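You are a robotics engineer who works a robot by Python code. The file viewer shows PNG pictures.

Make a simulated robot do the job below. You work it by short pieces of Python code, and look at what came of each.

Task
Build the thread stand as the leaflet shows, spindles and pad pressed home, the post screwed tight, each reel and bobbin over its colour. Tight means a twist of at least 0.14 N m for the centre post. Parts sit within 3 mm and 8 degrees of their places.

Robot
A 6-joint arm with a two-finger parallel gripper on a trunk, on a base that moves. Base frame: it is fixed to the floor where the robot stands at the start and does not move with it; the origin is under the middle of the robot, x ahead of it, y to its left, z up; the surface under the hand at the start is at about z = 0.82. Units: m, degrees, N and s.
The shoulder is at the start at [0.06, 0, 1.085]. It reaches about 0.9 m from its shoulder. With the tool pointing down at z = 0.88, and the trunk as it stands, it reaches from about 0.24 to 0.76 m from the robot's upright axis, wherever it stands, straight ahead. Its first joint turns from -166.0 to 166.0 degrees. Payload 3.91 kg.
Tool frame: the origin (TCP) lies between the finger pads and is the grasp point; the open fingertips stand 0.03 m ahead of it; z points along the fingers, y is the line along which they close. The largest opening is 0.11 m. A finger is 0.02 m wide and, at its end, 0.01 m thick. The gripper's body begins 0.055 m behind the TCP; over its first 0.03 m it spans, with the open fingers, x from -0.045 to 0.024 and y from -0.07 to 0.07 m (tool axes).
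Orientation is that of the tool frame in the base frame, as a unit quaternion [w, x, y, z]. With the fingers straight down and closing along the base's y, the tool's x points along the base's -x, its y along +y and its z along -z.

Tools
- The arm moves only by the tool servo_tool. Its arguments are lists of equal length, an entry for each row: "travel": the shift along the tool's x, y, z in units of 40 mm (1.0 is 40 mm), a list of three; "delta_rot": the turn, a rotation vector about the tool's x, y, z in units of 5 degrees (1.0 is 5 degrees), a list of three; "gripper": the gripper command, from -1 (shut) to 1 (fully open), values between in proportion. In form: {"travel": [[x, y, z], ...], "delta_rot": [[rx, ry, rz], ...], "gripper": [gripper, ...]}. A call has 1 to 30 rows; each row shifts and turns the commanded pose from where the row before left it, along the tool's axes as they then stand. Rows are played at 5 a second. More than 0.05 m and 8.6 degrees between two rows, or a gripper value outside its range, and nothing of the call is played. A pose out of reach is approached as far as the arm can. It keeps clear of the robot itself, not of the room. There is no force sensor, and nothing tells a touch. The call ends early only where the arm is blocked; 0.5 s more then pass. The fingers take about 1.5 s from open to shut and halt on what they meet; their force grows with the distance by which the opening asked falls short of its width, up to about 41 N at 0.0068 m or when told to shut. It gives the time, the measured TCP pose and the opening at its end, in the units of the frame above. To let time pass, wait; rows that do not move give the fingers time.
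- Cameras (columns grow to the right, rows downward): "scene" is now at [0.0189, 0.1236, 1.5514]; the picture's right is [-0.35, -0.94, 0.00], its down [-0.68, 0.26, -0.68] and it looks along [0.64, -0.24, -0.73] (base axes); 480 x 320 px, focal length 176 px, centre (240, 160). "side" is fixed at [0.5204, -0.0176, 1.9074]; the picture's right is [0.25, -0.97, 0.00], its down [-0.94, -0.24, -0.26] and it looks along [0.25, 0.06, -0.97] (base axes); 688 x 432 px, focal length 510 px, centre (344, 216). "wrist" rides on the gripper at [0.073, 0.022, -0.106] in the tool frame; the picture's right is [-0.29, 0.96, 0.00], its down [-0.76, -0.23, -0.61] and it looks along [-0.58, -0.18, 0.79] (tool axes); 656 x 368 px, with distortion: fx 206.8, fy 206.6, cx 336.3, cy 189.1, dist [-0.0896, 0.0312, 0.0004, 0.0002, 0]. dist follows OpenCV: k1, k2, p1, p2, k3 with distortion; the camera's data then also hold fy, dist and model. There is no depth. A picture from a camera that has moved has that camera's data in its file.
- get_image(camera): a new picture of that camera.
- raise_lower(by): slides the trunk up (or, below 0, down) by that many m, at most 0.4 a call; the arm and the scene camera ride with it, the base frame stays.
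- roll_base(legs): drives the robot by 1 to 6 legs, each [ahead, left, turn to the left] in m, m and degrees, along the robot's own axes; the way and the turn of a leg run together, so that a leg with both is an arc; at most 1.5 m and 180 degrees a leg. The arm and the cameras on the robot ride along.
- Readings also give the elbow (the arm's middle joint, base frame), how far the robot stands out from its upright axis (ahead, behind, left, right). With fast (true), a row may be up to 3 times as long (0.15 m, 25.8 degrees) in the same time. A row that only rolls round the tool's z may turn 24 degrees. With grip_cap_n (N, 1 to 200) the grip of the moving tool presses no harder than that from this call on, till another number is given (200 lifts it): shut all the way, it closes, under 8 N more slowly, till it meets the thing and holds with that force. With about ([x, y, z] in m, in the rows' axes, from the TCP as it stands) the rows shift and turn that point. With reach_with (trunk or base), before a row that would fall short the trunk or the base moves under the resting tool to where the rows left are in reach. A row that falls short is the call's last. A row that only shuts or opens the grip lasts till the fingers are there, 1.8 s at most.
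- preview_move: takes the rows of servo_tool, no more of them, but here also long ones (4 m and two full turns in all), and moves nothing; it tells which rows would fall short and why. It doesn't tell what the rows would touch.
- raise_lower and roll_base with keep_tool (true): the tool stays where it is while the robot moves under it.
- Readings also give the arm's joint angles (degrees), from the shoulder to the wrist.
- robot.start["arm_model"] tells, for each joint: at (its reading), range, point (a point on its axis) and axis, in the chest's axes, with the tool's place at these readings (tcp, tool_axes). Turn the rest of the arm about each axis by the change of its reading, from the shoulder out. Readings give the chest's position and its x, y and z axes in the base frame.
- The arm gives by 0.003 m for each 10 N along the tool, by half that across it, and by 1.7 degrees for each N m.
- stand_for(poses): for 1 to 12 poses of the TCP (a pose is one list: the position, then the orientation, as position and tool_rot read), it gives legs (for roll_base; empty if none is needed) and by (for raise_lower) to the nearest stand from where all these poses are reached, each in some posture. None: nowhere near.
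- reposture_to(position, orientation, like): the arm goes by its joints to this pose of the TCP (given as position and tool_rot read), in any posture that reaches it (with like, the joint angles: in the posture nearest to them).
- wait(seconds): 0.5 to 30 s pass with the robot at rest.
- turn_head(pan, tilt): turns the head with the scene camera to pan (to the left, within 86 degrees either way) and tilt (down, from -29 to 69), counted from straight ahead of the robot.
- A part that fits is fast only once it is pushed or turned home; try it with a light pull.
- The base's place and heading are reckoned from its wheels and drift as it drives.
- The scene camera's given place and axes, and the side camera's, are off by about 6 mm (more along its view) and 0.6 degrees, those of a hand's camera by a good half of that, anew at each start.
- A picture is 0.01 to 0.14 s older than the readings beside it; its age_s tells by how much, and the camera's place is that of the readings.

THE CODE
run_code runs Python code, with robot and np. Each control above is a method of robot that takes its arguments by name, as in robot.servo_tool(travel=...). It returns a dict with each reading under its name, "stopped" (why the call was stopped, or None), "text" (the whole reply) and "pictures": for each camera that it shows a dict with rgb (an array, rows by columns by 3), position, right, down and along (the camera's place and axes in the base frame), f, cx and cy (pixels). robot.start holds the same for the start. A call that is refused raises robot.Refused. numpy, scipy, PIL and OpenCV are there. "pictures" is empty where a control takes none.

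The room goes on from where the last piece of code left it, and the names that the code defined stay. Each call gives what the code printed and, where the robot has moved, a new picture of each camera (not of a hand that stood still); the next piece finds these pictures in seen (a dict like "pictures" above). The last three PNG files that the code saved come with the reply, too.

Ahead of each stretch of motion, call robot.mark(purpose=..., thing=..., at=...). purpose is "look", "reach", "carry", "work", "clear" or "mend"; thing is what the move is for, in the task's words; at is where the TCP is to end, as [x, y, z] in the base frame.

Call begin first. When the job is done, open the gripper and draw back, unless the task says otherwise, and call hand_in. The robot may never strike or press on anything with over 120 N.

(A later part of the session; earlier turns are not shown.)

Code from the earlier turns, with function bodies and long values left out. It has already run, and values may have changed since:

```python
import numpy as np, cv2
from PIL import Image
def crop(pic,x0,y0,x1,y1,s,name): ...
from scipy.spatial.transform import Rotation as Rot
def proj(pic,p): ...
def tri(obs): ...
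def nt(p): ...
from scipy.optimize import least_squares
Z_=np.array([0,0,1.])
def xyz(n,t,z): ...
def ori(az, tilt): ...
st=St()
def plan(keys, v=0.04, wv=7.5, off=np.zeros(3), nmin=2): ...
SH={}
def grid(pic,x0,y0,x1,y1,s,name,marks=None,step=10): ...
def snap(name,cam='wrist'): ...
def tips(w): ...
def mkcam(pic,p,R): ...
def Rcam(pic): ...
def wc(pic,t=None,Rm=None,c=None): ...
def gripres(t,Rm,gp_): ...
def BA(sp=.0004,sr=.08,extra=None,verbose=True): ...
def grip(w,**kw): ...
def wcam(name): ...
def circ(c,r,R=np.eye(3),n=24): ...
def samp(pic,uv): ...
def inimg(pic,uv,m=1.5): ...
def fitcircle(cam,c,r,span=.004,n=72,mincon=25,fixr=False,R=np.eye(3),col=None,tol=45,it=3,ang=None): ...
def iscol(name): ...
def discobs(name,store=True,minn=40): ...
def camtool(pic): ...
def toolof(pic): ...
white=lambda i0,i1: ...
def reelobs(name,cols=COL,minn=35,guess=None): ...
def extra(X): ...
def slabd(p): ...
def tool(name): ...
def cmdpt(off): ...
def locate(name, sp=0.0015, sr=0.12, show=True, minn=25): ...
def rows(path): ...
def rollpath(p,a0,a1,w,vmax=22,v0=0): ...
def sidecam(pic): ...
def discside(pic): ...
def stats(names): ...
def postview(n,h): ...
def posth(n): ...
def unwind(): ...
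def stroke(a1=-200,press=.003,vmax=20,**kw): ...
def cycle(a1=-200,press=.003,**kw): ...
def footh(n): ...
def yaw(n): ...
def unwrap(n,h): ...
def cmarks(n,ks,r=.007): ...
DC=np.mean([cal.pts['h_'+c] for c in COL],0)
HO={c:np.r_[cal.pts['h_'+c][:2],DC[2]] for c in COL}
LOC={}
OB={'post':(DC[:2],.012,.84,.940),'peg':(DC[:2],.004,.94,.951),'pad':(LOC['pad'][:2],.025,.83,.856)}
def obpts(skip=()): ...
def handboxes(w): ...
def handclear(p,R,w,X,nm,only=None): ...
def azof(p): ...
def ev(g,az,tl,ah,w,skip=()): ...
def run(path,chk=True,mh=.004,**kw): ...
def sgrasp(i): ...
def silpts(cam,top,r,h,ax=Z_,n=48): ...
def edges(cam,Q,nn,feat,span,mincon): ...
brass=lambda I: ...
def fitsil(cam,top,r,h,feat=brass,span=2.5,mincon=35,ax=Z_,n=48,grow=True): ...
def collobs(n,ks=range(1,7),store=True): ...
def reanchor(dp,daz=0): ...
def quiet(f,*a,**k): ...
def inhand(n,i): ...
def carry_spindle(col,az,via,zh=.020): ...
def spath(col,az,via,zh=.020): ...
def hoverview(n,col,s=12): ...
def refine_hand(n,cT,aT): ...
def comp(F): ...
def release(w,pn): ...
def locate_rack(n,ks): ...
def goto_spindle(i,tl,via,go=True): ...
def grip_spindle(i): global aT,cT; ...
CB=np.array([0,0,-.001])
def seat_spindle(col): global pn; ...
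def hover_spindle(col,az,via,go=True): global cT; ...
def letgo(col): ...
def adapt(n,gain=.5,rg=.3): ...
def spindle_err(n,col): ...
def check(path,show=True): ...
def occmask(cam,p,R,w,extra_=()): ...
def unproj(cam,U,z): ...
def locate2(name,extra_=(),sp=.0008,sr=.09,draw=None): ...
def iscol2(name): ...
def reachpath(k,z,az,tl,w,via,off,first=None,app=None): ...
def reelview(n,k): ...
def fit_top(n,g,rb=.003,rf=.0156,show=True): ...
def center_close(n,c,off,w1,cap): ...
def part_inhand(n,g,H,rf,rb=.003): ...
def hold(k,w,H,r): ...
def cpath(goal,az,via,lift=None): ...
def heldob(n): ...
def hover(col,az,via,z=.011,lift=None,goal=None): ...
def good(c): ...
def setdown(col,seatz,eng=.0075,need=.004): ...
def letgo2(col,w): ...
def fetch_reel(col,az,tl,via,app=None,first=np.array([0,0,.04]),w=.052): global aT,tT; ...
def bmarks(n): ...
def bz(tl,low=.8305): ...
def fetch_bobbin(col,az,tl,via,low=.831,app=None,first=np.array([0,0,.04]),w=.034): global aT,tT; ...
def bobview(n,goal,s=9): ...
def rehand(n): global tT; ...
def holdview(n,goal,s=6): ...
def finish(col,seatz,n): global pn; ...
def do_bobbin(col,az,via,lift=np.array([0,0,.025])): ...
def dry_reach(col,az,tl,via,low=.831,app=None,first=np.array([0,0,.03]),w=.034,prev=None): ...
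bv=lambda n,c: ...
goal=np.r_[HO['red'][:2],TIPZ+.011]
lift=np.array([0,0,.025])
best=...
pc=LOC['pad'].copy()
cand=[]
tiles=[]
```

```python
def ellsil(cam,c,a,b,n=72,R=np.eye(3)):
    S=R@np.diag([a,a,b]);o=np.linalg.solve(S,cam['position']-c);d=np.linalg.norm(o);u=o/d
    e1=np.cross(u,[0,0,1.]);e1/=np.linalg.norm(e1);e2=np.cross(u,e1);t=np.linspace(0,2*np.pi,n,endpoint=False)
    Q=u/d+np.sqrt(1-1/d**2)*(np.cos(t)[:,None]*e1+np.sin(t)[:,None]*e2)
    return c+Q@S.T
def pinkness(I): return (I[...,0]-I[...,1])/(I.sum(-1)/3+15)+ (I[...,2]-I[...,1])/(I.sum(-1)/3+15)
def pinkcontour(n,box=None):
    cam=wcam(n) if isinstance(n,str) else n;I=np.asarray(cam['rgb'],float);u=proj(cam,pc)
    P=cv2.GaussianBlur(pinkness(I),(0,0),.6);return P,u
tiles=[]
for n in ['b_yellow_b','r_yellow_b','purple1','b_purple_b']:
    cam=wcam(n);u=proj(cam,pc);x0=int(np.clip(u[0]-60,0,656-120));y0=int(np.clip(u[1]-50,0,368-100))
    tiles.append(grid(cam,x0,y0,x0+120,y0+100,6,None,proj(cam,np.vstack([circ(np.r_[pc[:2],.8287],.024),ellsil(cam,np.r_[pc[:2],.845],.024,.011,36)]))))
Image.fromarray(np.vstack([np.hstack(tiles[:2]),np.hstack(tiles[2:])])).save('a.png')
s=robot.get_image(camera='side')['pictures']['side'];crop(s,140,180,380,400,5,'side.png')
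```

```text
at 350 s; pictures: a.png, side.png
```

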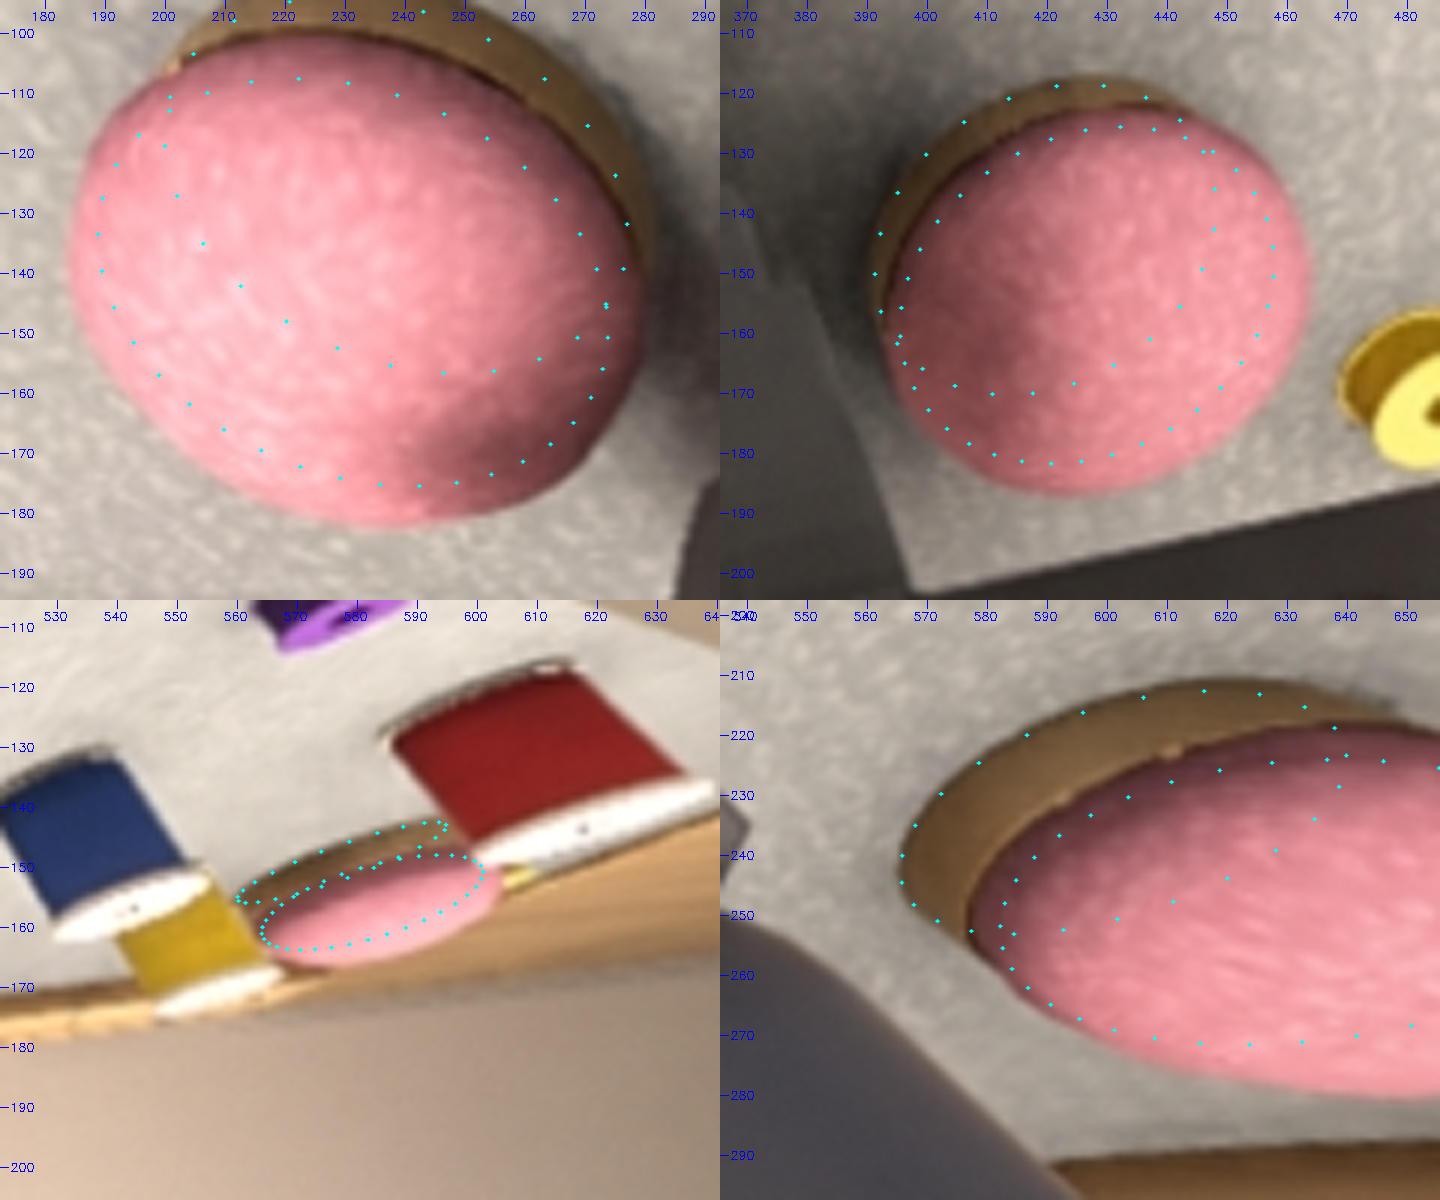

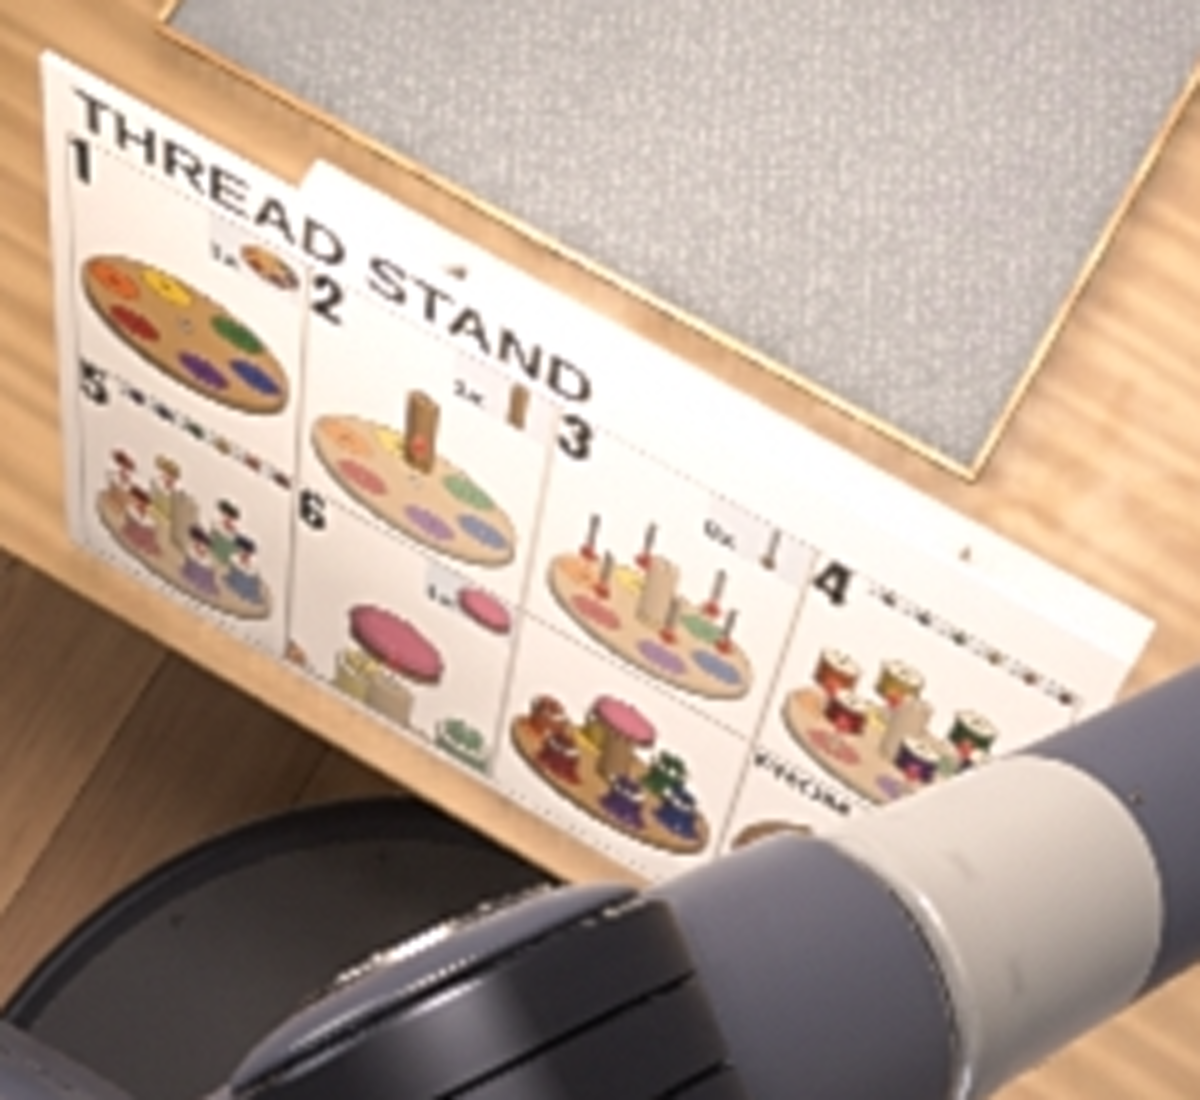

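```python
def edgepts(cam,Q,cen_uv,span,feat,mincon,mask=None):
    uv=proj(cam,Q);tn=np.roll(uv,-1,0)-np.roll(uv,1,0);nn=np.c_[tn[:,1],-tn[:,0]];nn/=np.linalg.norm(nn,axis=1)[:,None]
    nn*=np.sign(((uv-cen_uv)*nn).sum(1))[:,None]
    s=np.linspace(-span,span,33);U=uv[:,None]+nn[:,None]*s[None,:,None];ok=inimg(cam,U).all(1)
    if mask is not None:
        ui=np.clip(np.round(U).astype(int),0,[655,367]);ok&=~mask[ui[...,1],ui[...,0]].any(1)
    I=samp(cam,U);i0=I[:,:4].mean(1);i1=I[:,-4:].mean(1);dv=i1-i0;con=np.linalg.norm(dv,axis=1);ok&=(con>mincon)&feat(i0,i1)
    t=np.einsum('nkc,nc->nk',I-i0[:,None],dv)/np.maximum(con,1e-6)[:,None]**2;out=[];idx=[]
    for j in np.where(ok)[0]:
        x=np.where((t[j,:-1]<.5)&(t[j,1:]>=.5))[0]
        if len(x): x=x[np.argmin(abs(x-16))];f=(.5-t[j,x])/(t[j,x+1]-t[j,x]);out.append(U[j,x]*(1-f)+U[j,x+1]*f);idx.append(j)
    return np.array(out).reshape(-1,2),np.array(idx,int)
fpink=lambda a,b:(pinkness(a)>.25)&(pinkness(b)<pinkness(a)-.15)
woodness=lambda I:(I[...,0]-I[...,2])/(I.sum(-1)/3+15)
fwood=lambda a,b:(woodness(a)>.35)&(woodness(b)<.25)&(pinkness(a)<.2)
def rays(cam,U):
    xy=np.c_[unproj(cam,U,0),np.ones(len(U))];d=xy@np.array([cam['right'],cam['down'],cam['along']]);return d/np.linalg.norm(d,axis=1)[:,None]
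def ellres(cam,D,c,a,b,R=np.eye(3)):
    Si=np.linalg.inv(R@np.diag([a,a,b]));o=Si@(cam['position']-c);d=D@Si.T;d/=np.linalg.norm(d,axis=1)[:,None]
    return (np.linalg.norm(o-(d@o)[:,None]*d,axis=1)-1)*a*.8
def circres(cam,D,c,r,R=np.eye(3)):
    nz=R[:,2];Q=cam['position']+D*(((c-cam['position'])@nz)/(D@nz))[:,None];return (np.linalg.norm(Q-c,axis=1)-r)*.8
names=['b_yellow_a','b_yellow_b','r_yellow_a','r_yellow_b','b_purple_a','b_purple_b','purple1']
x=np.array([pc[0],pc[1],.846,.026,.015,.0255]);x=np.r_[x,np.zeros(2*len(names))]
for span in (6,4,3,2.5):
    ob=[]
    for i,n in enumerate(names):
        cam=wcam(n);p,R=tool(n);m=occmask(cam,p,R,SH[n]['w'],());sh=np.r_[x[6+2*i:8+2*i],0];c=x[:3]+sh
        U,_=edgepts(cam,ellsil(cam,c,x[3],x[4],90),proj(cam,c),span,fpink,20,m);cb=np.r_[c[:2],.8287]
        V,_=edgepts(cam,circ(cb,x[5],n=90),proj(cam,cb),min(span,3),fwood,15,m)
        ob.append((cam,U,V,rays(cam,U),rays(cam,V) if len(V) else np.zeros((0,3))))
    def f(x):
        r=[]
        for i,(cam,U,V,DU,DV) in enumerate(ob):
            c=x[:3]+np.r_[x[6+2*i:8+2*i],0];s=np.linalg.norm(cam['position']-c)/207*.4
            r+=[ellres(cam,DU,c,x[3],x[4])/s,circres(cam,DV,np.r_[c[:2],.8287],x[5])/s,x[6+2*i:8+2*i]/(.0004+s)]
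        return np.concatenate(r)
    o=least_squares(f,x,x_scale=1e-3,loss='soft_l1');x=o.x
    print(np.round(nt(x[:3])*1000,2),np.round(x[3:6]*1000,2),np.round(x[6:]*1000,1),[(len(q[1]),len(q[2])) for q in ob],np.sqrt(np.mean(o.fun**2)))
tiles=[]
for n in ['b_yellow_b','r_yellow_b','purple1','b_purple_b']:
    i=names.index(n);cam=wcam(n);c=x[:3]+np.r_[x[6+2*i:8+2*i],0];u=proj(cam,c);x0=int(np.clip(u[0]-60,0,656-120));y0=int(np.clip(u[1]-55,0,368-100))
    tiles.append(grid(cam,x0,y0,x0+120,y0+100,6,None,proj(cam,np.vstack([circ(np.r_[c[:2],.8287],x[5],n=36),circ(np.r_[c[:2],.8387],x[5],n=36),ellsil(cam,c,x[3],x[4],36)]))))
Image.fromarray(np.vstack([np.hstack(tiles[:2]),np.hstack(tiles[2:])])).save('a.png');PX=x.copy()
```

```text
[809.95 496.11 847.  ] [25.54 17.38 25.98] [-0.7 -0.4 -0.3  0.1  0.2  0.1  0.9  0.1  0.6  0.5  0.1  0.1 -2.2 -1.2] [(73, 26), (90, 28), (58, 22), (82, 33), (61, 47), (57, 50), (83, 32)] 1.8534517457557775
[809.88 496.28 846.73] [25.7  17.79 25.99] [-0.8 -0.2 -0.3  0.2  0.2 -0.2  1.  -0.   0.6  0.7  0.1  0.2 -2.  -1.5] [(62, 36), (73, 38), (59, 23), (90, 32), (59, 50), (55, 51), (84, 31)] 1.338172620710133
[809.89 496.32 846.56] [25.94 17.81 26.02] [-0.8 -0.1 -0.2  0.2  0.2 -0.3  0.9 -0.1  0.6  0.8  0.1  0.2 -1.6 -1.7] [(64, 36), (71, 37), (59, 23), (90, 32), (59, 50), (53, 52), (85, 31)] 1.0217327238027538
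[809.84 496.32 846.55] [26.09 17.65 25.94] [-0.7 -0.  -0.2  0.3  0.2 -0.3  0.9 -0.2  0.5  0.7  0.1  0.2 -1.5 -1.5] [(67, 37), (72, 39), (59, 24), (90, 34), (58, 51), (52, 52), (72, 31)] 0.7574729982051556
at 350 s; pictures: a.png
```

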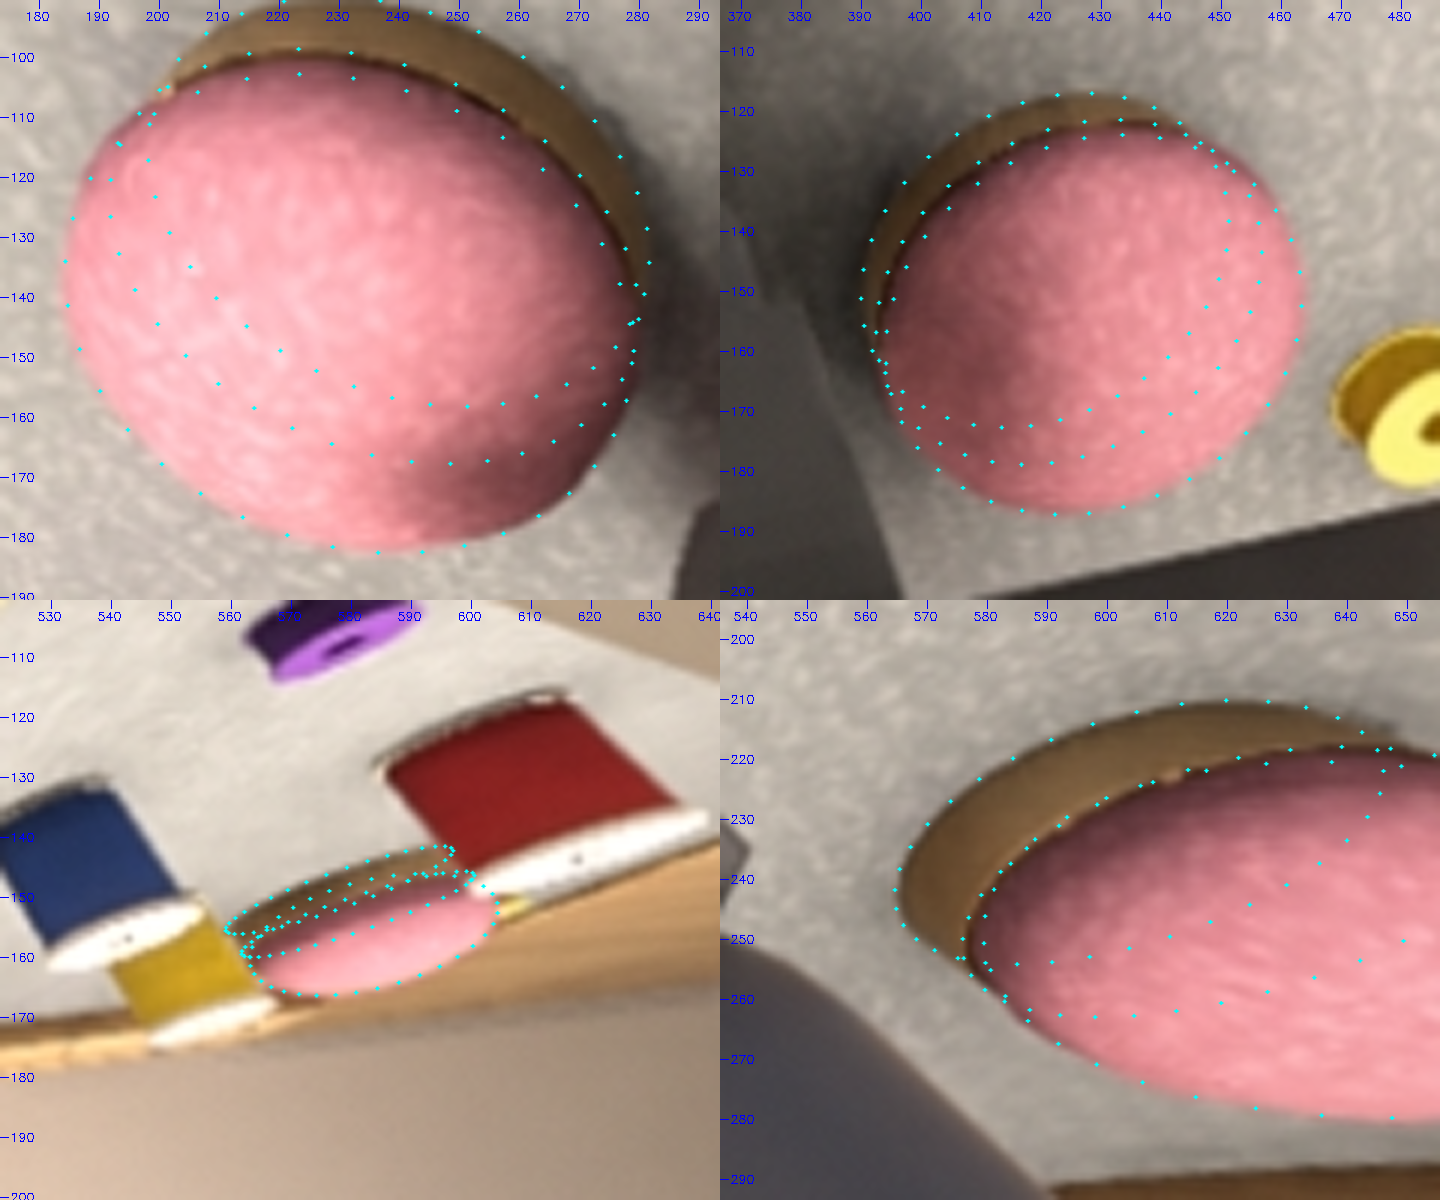

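```python
LOC['pad']=np.r_[PX[:2],.8465];OB['pad']=(PX[:2],.026,.83,.862)
obs=[];tiles=[]
for n in ['b_red_s','b_red_h','b_orange_s','b_orange_h','b_blue_s','b_blue_h','b_yellow_s','b_yellow_h']:
    cam=wcam(n);g=np.r_[DC[:2],.940];d=cam['position']-g;a0=np.degrees(np.arctan2(d[1],d[0]))
    f=fitcircle(cam,g,.012,span=.002,n=60,mincon=12,fixr=False)
    if f: print(n,np.round(nt(f['c'])*1000,2),round(f['r']*1000,2),f['n']);obs.append((cam,*f['uv']))
    u=proj(cam,g);x0=int(u[0]-50);y0=int(np.clip(u[1]-50,0,268))
    tiles.append(grid(cam,x0,y0,x0+100,y0+100,4,None,proj(cam,np.vstack([circ(g,.012),circ(g,.004,n=8),g+[0,0,.008]]))))
P,res=tri(obs);print(np.round(nt(P)*1000,2),np.round(np.array(res)*1000,2))
Image.fromarray(np.vstack([np.hstack(tiles[:4]),np.hstack(tiles[4:])])).save('a.png')
for az in (0,20,45,70,90):
    for tl in (0,6):
        print(ev(np.r_[PX[:2],.8325],az,tl,.03,.07,('pad',)))
for az in (0,20,45,70,90):
    for tl in (0,6):
        print('place',ev(np.r_[DC[:2],.944],az,tl,.03,.07,('post','peg')))
print(handboxes(.07))
```

```text
b_red_s [654.09 -13.97 940.  ] 11.85 37
b_red_h [653.74 -13.98 940.  ] 12.01 42
b_orange_s [653.47 -14.04 940.  ] 12.38 41
b_orange_h [653.2  -13.82 940.  ] 12.52 31
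b_blue_s [653.41 -14.28 940.  ] 12.26 44
b_blue_h [653.38 -14.09 940.  ] 12.12 35
b_yellow_s [653.24 -14.05 940.  ] 12.44 53
b_yellow_h [653.37 -14.02 940.  ] 12.35 54
[653.42 -14.03 940.16] [0.46 0.2  0.08 0.35 0.22 0.06 0.24 0.12]
('az    0 tl   0 e 0.0 q4  23 q5    0 q7   13 reach 0.674 fore 0.058 wrist 0.233 leaf 0.138', (0.376, 'on_r_orange', 5))
('az    0 tl   6 e 0.0 q4  34 q5   -2 q7   15 reach 0.651 fore 0.072 wrist 0.208 leaf 0.125', (0.3724, 'on_r_orange', 5))
('az   20 tl   0 e 0.0 q4  23 q5    0 q7   -7 reach 0.674 fore 0.058 wrist 0.233 leaf 0.133', (0.3741, 'on_r_orange', 5))
('az   20 tl   6 e 0.0 q4  35 q5    1 q7   -7 reach 0.650 fore 0.073 wrist 0.210 leaf 0.119', (0.366, 'on_r_orange', 5))
('az   45 tl   0 e 0.0 q4  23 q5    0 q7  -32 reach 0.674 fore 0.058 wrist 0.233 leaf 0.127', (0.3744, 'on_r_orange', 6))
('az   45 tl   6 e 0.0 q4  33 q5    4 q7  -35 reach 0.654 fore 0.072 wrist 0.215 leaf 0.115', (0.3627, 'on_r_orange', 6))
('az   70 tl   0 e 0.0 q4  23 q5    0 q7  -57 reach 0.674 fore 0.058 wrist 0.233 leaf 0.145', (0.3639, 'on_r_orange', 6))
('az   70 tl   6 e 0.0 q4  30 q5    6 q7  -61 reach 0.661 fore 0.068 wrist 0.224 leaf 0.138', (0.3501, 'on_r_orange', 6))
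('az   90 tl   0 e 0.0 q4  23 q5    0 q7  -77 reach 0.674 fore 0.058 wrist 0.233 leaf 0.142', (0.3548, 'on_r_orange', 6))
('az   90 tl   6 e 0.0 q4  26 q5    6 q7  -81 reach 0.669 fore 0.063 wrist 0.233 leaf 0.140', (0.3413, 'on_r_orange', 6))
place ('az    0 tl   0 e 0.0 q4  49 q5    0 q7  -36 reach 0.611 fore 0.146 wrist 0.141 leaf 0.064', (0.036, 'p_orange', 2))
place ('az    0 tl   6 e 0.0 q4  56 q5    4 q7  -39 reach 0.591 fore 0.147 wrist 0.133 leaf 0.057', (0.035, 'p_blue', 0))
place ('az   20 tl   0 e 0.0 q4  49 q5    0 q7  -56 reach 0.611 fore 0.146 wrist 0.141 leaf 0.064', (0.0384, 'p_green', 0))
place ('az   20 tl   6 e 0.0 q4  54 q5    6 q7  -60 reach 0.598 fore 0.150 wrist 0.139 leaf 0.065', (0.0376, 'p_red', 2))
place ('az   45 tl   0 e 0.0 q4  49 q5    0 q7  -81 reach 0.611 fore 0.146 wrist 0.141 leaf 0.065', (0.0363, 'p_green', 0))
place ('az   45 tl   6 e 0.0 q4  51 q5    7 q7  -86 reach 0.608 fore 0.153 wrist 0.145 leaf 0.063', (0.0357, 'p_red', 2))
place ('az   70 tl   0 e 0.0 q4  49 q5    0 q7 -106 reach 0.611 fore 0.146 wrist 0.141 leaf 0.056', (0.0368, 'p_green', 0))
place ('az   70 tl   6 e 0.0 q4  47 q5    6 q7 -110 reach 0.618 fore 0.154 wrist 0.150 leaf 0.067', (0.0359, 'p_green', 0))
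place ('az   90 tl   0 e 0.0 q4  49 q5    0 q7 -126 reach 0.611 fore 0.146 wrist 0.141 leaf 0.074', (0.0363, 'p_purple', 2))
place ('az   90 tl   6 e 0.0 q4  44 q5    5 q7 -129 reach 0.626 fore 0.153 wrist 0.153 leaf 0.088', (0.0353, 'p_purple', 2))
[((-0.01, -0.04650000000000001, 0), (0.01, -0.036000000000000004, 0.03)), ((-0.01, -0.0505, -0.055), (0.01, -0.036000000000000004, 0)), ((-0.01, 0.036000000000000004, 0), (0.01, 0.04650000000000001, 0.03)), ((-0.01, 0.036000000000000004, -0.055), (0.01, 0.0505, 0)), ((-0.045, -0.07, -0.085), (0.024, 0.07, -0.055)), ((-0.05, -0.075, -0.13), (0.045, 0.075, -0.085)), ((0.04, -0.005, -0.14), (0.098, 0.047, -0.092))]
at 350 s; pictures: a.png
```

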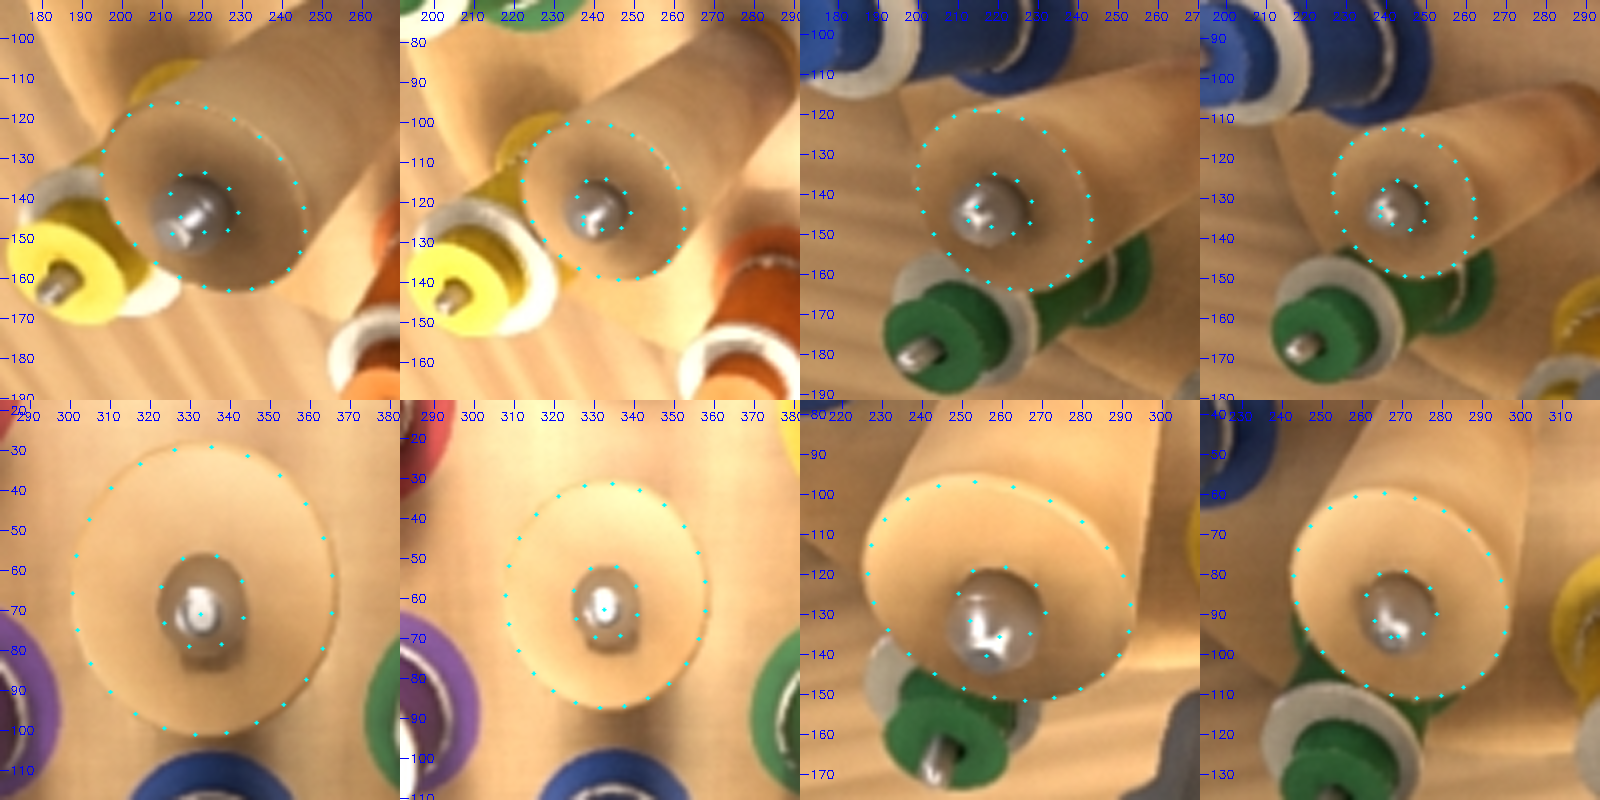

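```python
POSTTOP=xyz(.65345,-.01405,.9402)
offP=np.array([0,0,.022]);AZP,TLP=40,6
def padpath():
    g=np.r_[PX[:2],.8425]-CB;g0=cmdpt(offP)
    keys=[(g0+[0,0,.032],st.az,st.tilt,st.w),(xyz(.665,.03,.962),95,0,.04),(xyz(.735,.10,.962),78,2,.055),(xyz(.778,.28,.935),54,5,.07),(xyz(.803,.45,.905),42,6,.07),(g+[0,0,.042],AZP,TLP,.07),(g,AZP,TLP,.07)]
    return plan(keys,off=offP,wv=8)
sv=dict(vars(st));ob=dict(OB)
OB['on_b_red']=(HO['red'][:2],.0105,.8905,.9025);st.held=None;st.w=.034;st.skip=()
path=padpath();check(path);st.skip=('on_b_red','p_red','on_r_red');check(path)
for p,a,t,w_ in path: print(np.round(nt(p+ori(a,t)@[0,0,.03])*1000),round(a),round(t,1),round(w_,3))
vars(st).update(sv);OB.clear();OB.update(ob)
```

```text
{'rows': 19.0, 'ikerr': 0.0, 'fore': 0.074, 'wrist': 0.083, 'q4': 33.192, 'q7': 129.876, 'reach': 0.654, 'dq': 10.747} leaf (0.0294, 'leaf', 5, 1) hand-ob (0.0073, 'on_b_red', 2, 0) part-ob (9,)
{'rows': 19.0, 'ikerr': 0.0, 'fore': 0.074, 'wrist': 0.083, 'q4': 33.192, 'q7': 129.876, 'reach': 0.654, 'dq': 10.747} leaf (0.0294, 'leaf', 5, 1) hand-ob (0.01, 'pad', 0, 17) part-ob (9,)
[608.  28. 904.] 95 0.0 0.034
[608.  28. 928.] 95 0.0 0.034
[637.  27. 949.] 95 0.0 0.037
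[676.  34. 954.] 94 0.1 0.042
[706.  60. 954.] 88 0.8 0.048
[729.  91. 954.] 80 1.7 0.054
[747. 126. 953.] 73 2.6 0.058
[758. 164. 948.] 68 3.3 0.063
[766. 203. 941.] 62 4.0 0.067
[772. 242. 934.] 58 4.6 0.069
[778. 280. 927.] 54 5.0 0.07
[785. 319. 921.] 51 5.3 0.07
[791. 358. 915.] 48 5.6 0.07
[796. 397. 909.] 45 5.9 0.07
[802. 436. 901.] 43 6.0 0.07
[807. 474. 891.] 41 6.0 0.07
[810. 497. 867.] 40 6.0 0.07
[810. 497. 844.] 40 6.0 0.07
[810. 497. 836.] 40 6.0 0.07
at 350 s; pictures: none, as the robot has not moved
```

```python
letgo2('red',.034);st.skip=()
path=padpath();c=check(path);assert good(c)
robot.mark(purpose="reach",thing="pad",at=(path[-1][0]-[0,0,.002]).tolist());run(path,chk=False)
PA,PB,PR,PH=.0261,.0177,.026,.0178   # cushion semi-axes, disc radius, cushion centre above underside
def fitpad(n,c,ax=Z_,free3=False,wood=True):
    cam=wcam(n);p,R=tool(n);m=occmask(cam,p,R,SH[n]['w'],());c=np.array(c,float)
    Rp=Rot.align_vectors([ax],[Z_])[0].as_matrix()
    for span in (6,4,3,2.5):
        U,_=edgepts(cam,ellsil(cam,c,PA,PB,120,Rp),proj(cam,c),span,fpink,15,m);cb=c-ax*PH
        V,_=edgepts(cam,circ(cb,PR,Rp,n=120),proj(cam,cb),min(span,3),fwood,12,m)
        if not wood: V=V[:0]
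        DU=rays(cam,U);DV=rays(cam,V) if len(V) else np.zeros((0,3));c0=c.copy()
        f=lambda x:np.r_[ellres(cam,DU,c0+x,PA,PB,Rp)/.00025,circres(cam,DV,c0+x-ax*PH,PR,Rp)/.00025,x[2]/(.01 if free3 else 1e-6)]
        o=least_squares(f,np.zeros(3),x_scale=1e-3,loss='soft_l1');c=c0+o.x
    print(n,'pad',np.round(nt(c)*1000,2),'in tool',np.round(R.T@(c-p)*1000,2),len(U),len(V),'rms %.2f'%(np.sqrt(np.mean(o.fun[:-1]**2))*.25))
    im=grid(cam,275,95,395,215,6,None,proj(cam,np.vstack([ellsil(cam,c,PA,PB,36,Rp),circ(c-ax*PH,PR,Rp,n=36)])))
    return c,im
n='pad_a';snap(n)['contact']=True;adapt(n);cP,im=fitpad(n,LOC['pad']);Image.fromarray(im).save('a.png')
p,R=tool(n);print('tip',np.round(nt(p+R@[0,0,.03])*1000,2),'true-cmd',np.round(nt(p-st.p)*1000,2))
```

```text
t 350.7 stop None ntz [0.6072 0.0277 0.9251] az/tilt/roll [94.89  0.16  0.01] meas-cmd mm [-0.41 -0.17 -1.01] w 0.0338 q [35.0, 59.6, 0.0, 67.4, 0.2, 53.0, -130.1] chest z 1.1471
{'rows': 19.0, 'ikerr': 0.0, 'fore': 0.074, 'wrist': 0.083, 'q4': 33.295, 'q7': 129.882, 'reach': 0.654, 'dq': 10.748} leaf (0.0294, 'leaf', 5, 1) hand-ob (0.0073, 'on_b_red', 2, 0) part-ob (9,)
t 355.5 stop None ntz [0.8068 0.4959 0.8652] az/tilt/roll [40.19  5.85 -0.16] meas-cmd mm [-1.27  1.03 -0.18] w 0.0701 q [-12.4, 80.4, 0.0, 34.4, 3.1, 60.0, -29.3] chest z 1.147
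pad_a cam in read tool [  74.02   20.8  -104.04] in cmd tool [  74.14   22.39 -104.04] rot vs cmd [ 0.05  0.08 -0.23] vs read [-0.09 -0.07 -0.02]
pad_a pad [809.88 496.71 846.5 ] in tool [-1.35 -1.03 18.43] 113 44 rms 0.23
tip [809.11 497.38 834.85] true-cmd [-0.68  0.3  -0.75]
at 356 s; pictures: scene, wrist, side, a.png
```

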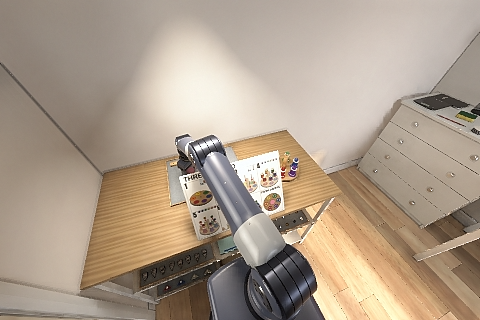

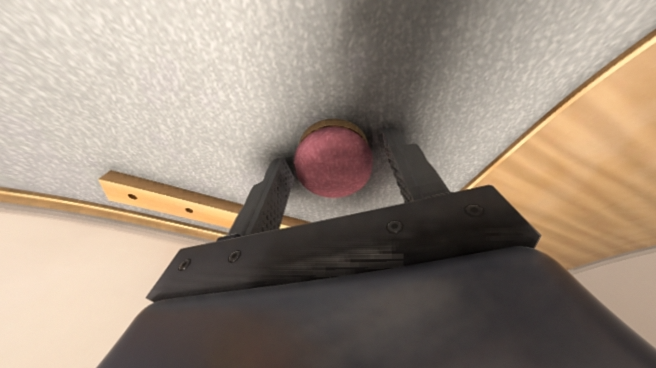

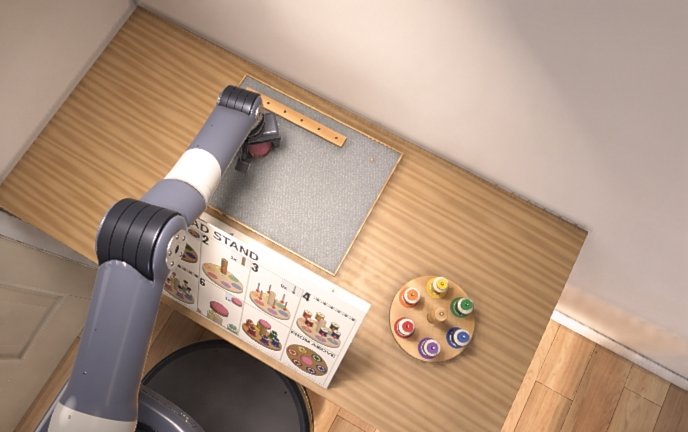

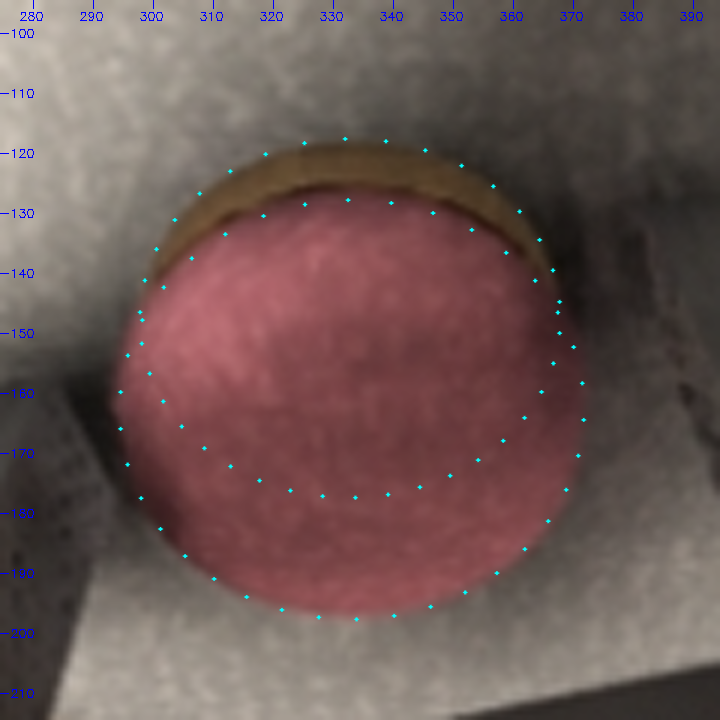

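```python
names=['b_yellow_a','b_yellow_b','r_yellow_a','r_yellow_b','b_purple_a','b_purple_b','pad_a']
x=np.r_[PX[:6],np.zeros(2*len(names))]
for span in (4,4,3,3,2.5):
    ob=[]
    for i,n in enumerate(names):
        cam=wcam(n);p,R=tool(n);m=occmask(cam,p,R,SH[n]['w'],());sh=np.r_[x[6+2*i:8+2*i],0];c=x[:3]+sh
        U,_=edgepts(cam,ellsil(cam,c,x[3],x[4],90),proj(cam,c),span,lambda a,b:fpink(a,b)&(woodness(b)<.25),15,m);cb=np.r_[c[:2],.8287]
        V,_=edgepts(cam,circ(cb,x[5],n=90),proj(cam,cb),min(span,3),fwood,12,m)
        ob.append((cam,U,V,rays(cam,U),rays(cam,V) if len(V) else np.zeros((0,3))))
    o=least_squares(f if False else (lambda x:np.concatenate([np.r_[ellres(cam,DU,x[:3]+np.r_[x[6+2*i:8+2*i],0],x[3],x[4])/.00025,circres(cam,DV,np.r_[x[:2]+x[6+2*i:8+2*i],.8287],x[5])/.00025,x[6+2*i:8+2*i]/.0005] for i,(cam,U,V,DU,DV) in enumerate(ob)])),x,x_scale=1e-3,loss='soft_l1');x=o.x
print(np.round(nt(x[:3])*1000,2),np.round(x[3:6]*1000,2),np.round(x[6:]*1000,1),[(len(q[1]),len(q[2])) for q in ob],np.sqrt(np.mean(o.fun**2)))
tiles=[]
for n in ['b_yellow_b','r_yellow_b','pad_a','b_purple_b']:
    i=names.index(n);cam=wcam(n);c=x[:3]+np.r_[x[6+2*i:8+2*i],0];u=proj(cam,c);x0=int(np.clip(u[0]-60,0,656-120));y0=int(np.clip(u[1]-55,0,368-100))
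    tiles.append(grid(cam,x0,y0,x0+120,y0+100,6,None,proj(cam,np.vstack([circ(np.r_[c[:2],.8287],x[5],n=36),ellsil(cam,c,x[3],x[4],36)]))))
Image.fromarray(np.vstack([np.hstack(tiles[:2]),np.hstack(tiles[2:])])).save('a.png');PX2=x.copy()
```

```text
[809.89 496.59 843.71] [26.81 21.33 25.93] [-0.8 -0.2 -0.4 -0.  -0.1 -0.3  0.6 -0.1  0.4  0.5 -0.1  0.1  0.2  0.2] [(55, 37), (61, 39), (41, 24), (63, 33), (30, 51), (26, 52), (56, 33)] 0.8333821936051173
at 356 s; pictures: a.png
```

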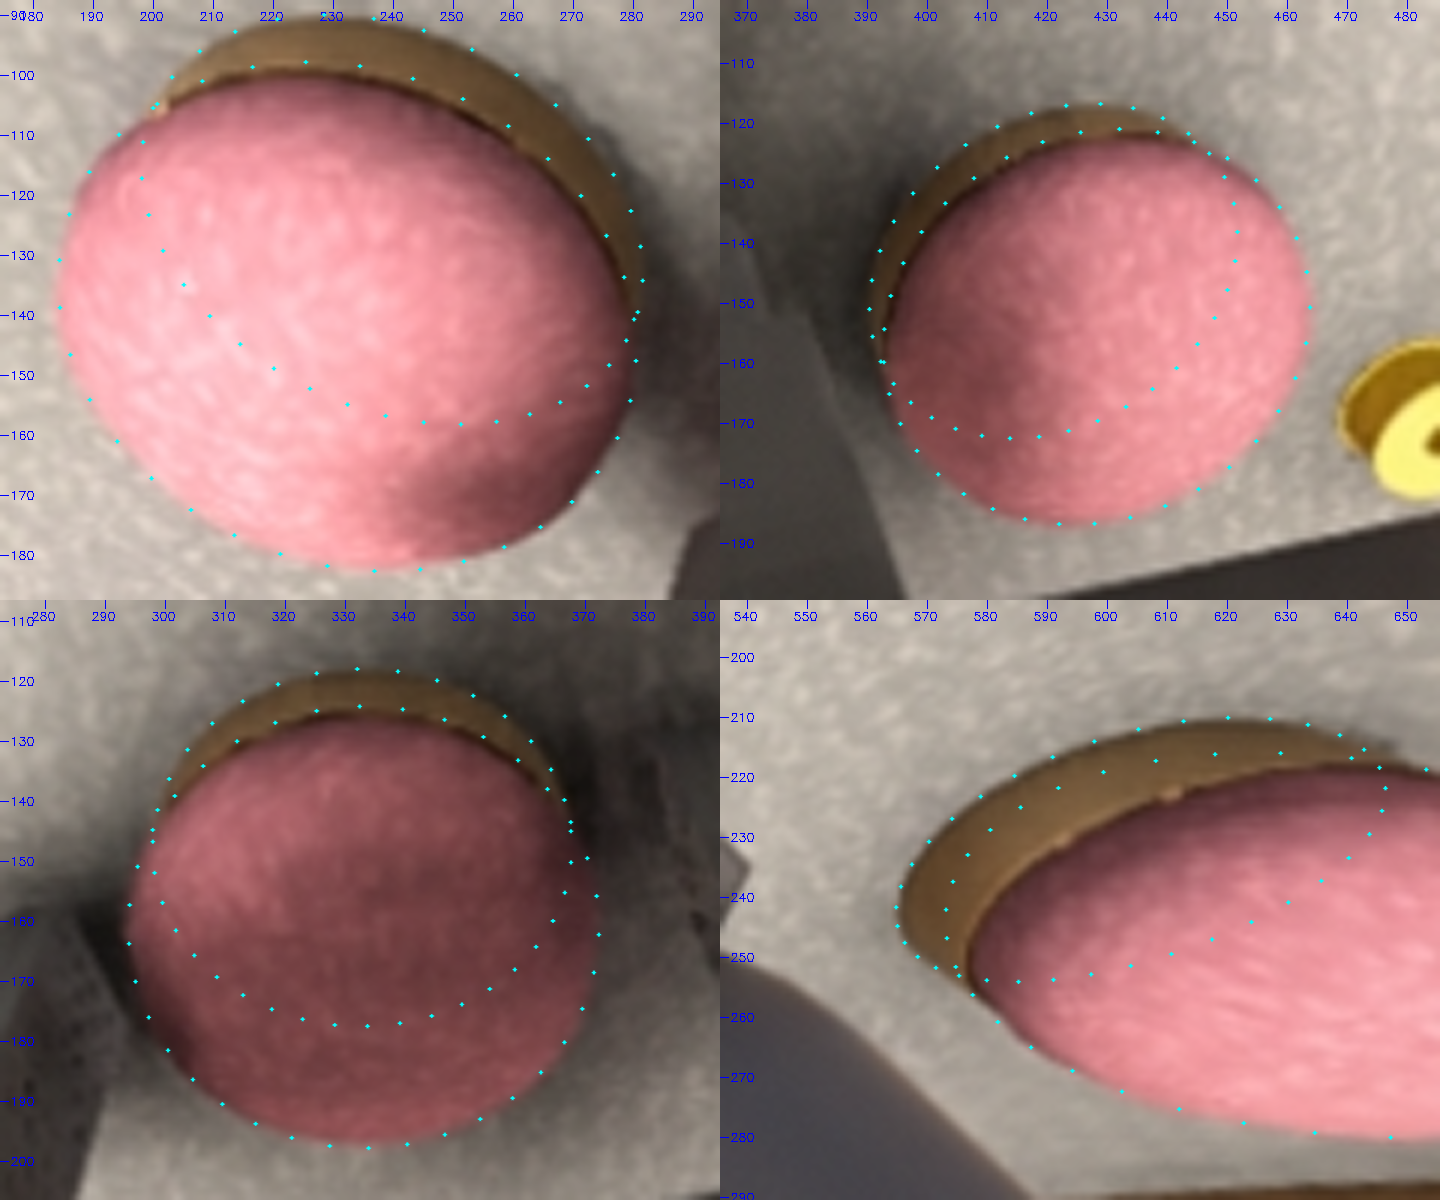

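```python
p,R=tool('pad_a');e=np.r_[cP[:2],.8405]-(p+R@offP);print(np.round(nt(e)*1000,2))
tg=st.p+e*[.85,.85,1]
run([(tg,st.az,st.tilt,.064),(tg,st.az,st.tilt,.062),(tg,st.az,st.tilt,0)],chk=False,grip_cap_n=40)
n='pad_b';snap(n)['contact']=True;cB,im=fitpad(n,cP);Image.fromarray(im).save('a.png')
p,R=tool(n);print('tip',np.round(nt(p+R@[0,0,.03])*1000,2),'true-cmd',np.round(nt(p-st.p)*1000,2))
_=fitpad(n,cP,free3=True);_=fitpad('pad_a',cP,free3=True)
```

```text
[ 1.41 -0.15 -2.31]
t 357.1 stop None ntz [0.8082 0.494  0.8614] az/tilt/roll [40.32  5.81  0.19] meas-cmd mm [-0.37 -1.05 -1.73] w 0.0517 q [-12.2, 81.0, 0.0, 33.5, 3.3, 60.3, -29.6] chest z 1.1469
pad_b cam in read tool [  72.25   21.7  -105.58] in cmd tool [  73.13   20.42 -104.28] rot vs cmd [-0.16  0.02 -0.14] vs read [ 0.05 -0.17  0.1 ]
pad_b pad [810.39 495.94 846.5 ] in tool [-1.14  0.17 15.23] 80 39 rms 0.23
tip [810.76 496.09 831.69] true-cmd [-0.12 -0.99 -1.6 ]
pad_b pad [810.59 496.03 846.13] in tool [-1.31  0.11 15.62] 80 39 rms 0.23
pad_a pad [809.8  496.68 846.65] in tool [-1.29 -1.01 18.28] 113 44 rms 0.23
at 357 s; pictures: scene, wrist, side, a.png
```

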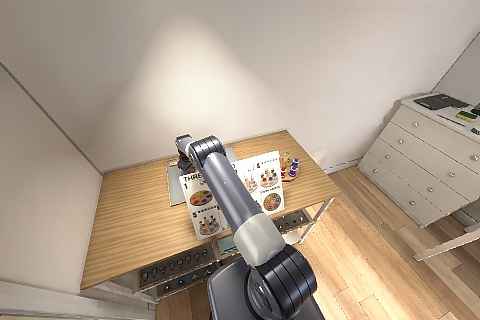

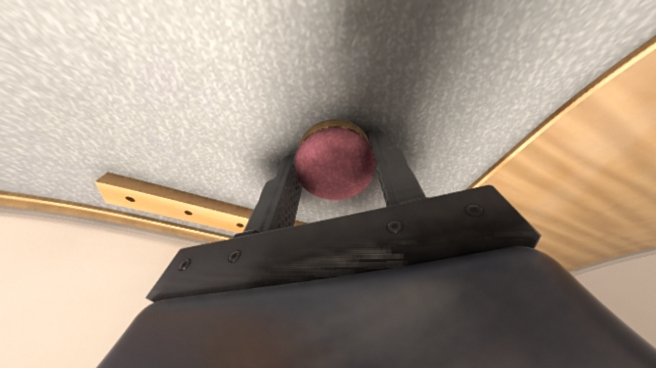

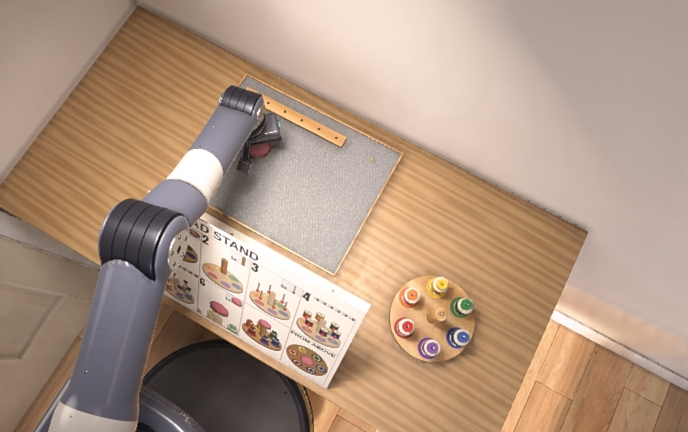

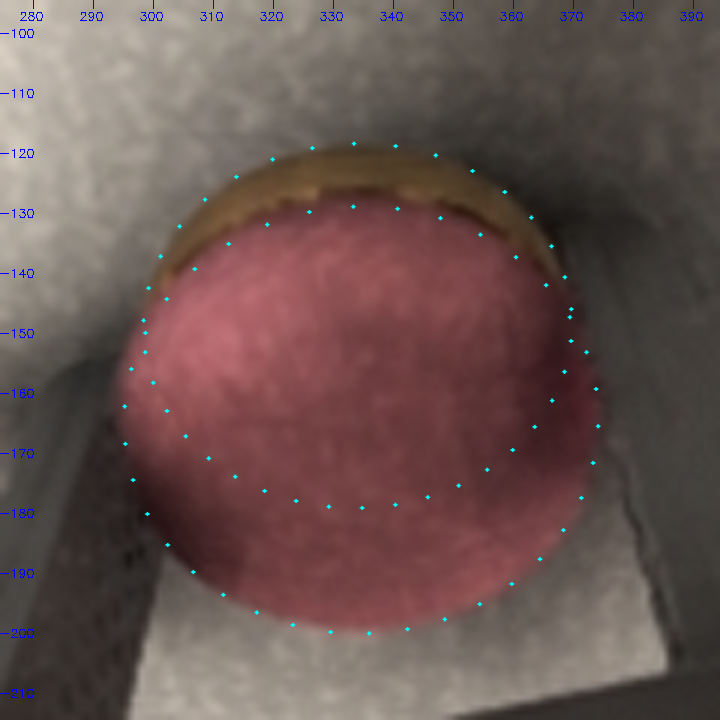

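```python
p,R=tool('pad_b');cT=R.T@(cB-p);aT=R.T@Z_;tT=cT+aT*PB
st.held=dict(w=.052,bot=cT-aT*PH,r=.0265,h=PH+PB,k='pad');OB.pop('pad');st.skip=()
print(np.round(st.held['bot']*1000,2))
PEG=np.r_[POSTTOP[:2],.948]
via=[(.795,.40,.89,40),(.765,.20,.94,40),(.715,.06,.968,40)]
path=cpath(PEG+[0,0,.011],40,via,np.array([0,0,.028]));c=check(path)
if good(c):
    robot.mark(purpose="carry",thing="pad",at=(path[-1][0]-[0,0,.019]).tolist());run(path,chk=False)
    n='pad_h';snap(n)['contact']=True;p0,R0=tool(n);p,R=locate2(n,heldob(n));adapt(n)
    cH,im=fitpad(n,p+R@cT,ax=R@aT);Image.fromarray(im).save('a.png')
    print('bottom-peg',np.round(nt(p+R@st.held['bot']-PEG)*1000,2),'axis',np.round(np.degrees(nt(R@aT)),2))
    im=np.asarray(SH[n]['rgb']).copy();im=cv2.resize(im,None,fx=2,fy=2,interpolation=cv2.INTER_CUBIC)
    for u in SH[n]['edges']: cv2.circle(im,(int(u[0]*2+.5),int(u[1]*2+.5)),1,(0,255,255),-1)
    Image.fromarray(im).save('w.png')
```

```text
[ 0.69  0.11 32.94]
{'rows': 18.0, 'ikerr': 0.0, 'fore': 0.079, 'wrist': 0.135, 'q4': 34.182, 'q7': 80.586, 'reach': 0.652, 'dq': 4.942} leaf (0.0512, 'leaf', 5, 13) hand-ob (0.0273, 'post', 0, 17) part-ob (0.0115, 'peg', 17)
t 361.7 stop None ntz [ 0.6525 -0.0153  0.9916] az/tilt/roll [40.22  5.95  0.28] meas-cmd mm [ 1.14  0.64 -1.23] w 0.0517 q [37.8, 61.3, 0.0, 50.4, 6.3, 67.4, -80.5] chest z 1.1483
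pad_h cam in read tool [  72.52   21.47 -105.38] in cmd tool [  71.35   20.43 -104.2 ] rot vs cmd [-0.1   0.07 -0.16] vs read [0.2  0.01 0.02]
pad_h {'y': 0, 'g': 56, 'b': 54, 'p': 36, 'r': 54, 'o': 40} rms 0.08 corr [-0.1  -0.98 -0.18] [-0.01  0.    0.06] sd [0.22 0.23 0.17] true-cmd [ 1.23 -0.5  -1.42]
pad_h pad [654.1  -14.61 976.37] in tool [-0.71  0.38 15.19] 57 0 rms 0.27
bottom-peg [ 1.12 -0.44 10.57] axis [-0.02 -0.03 57.3 ]
at 362 s; pictures: scene, wrist, side, a.png, w.png
```

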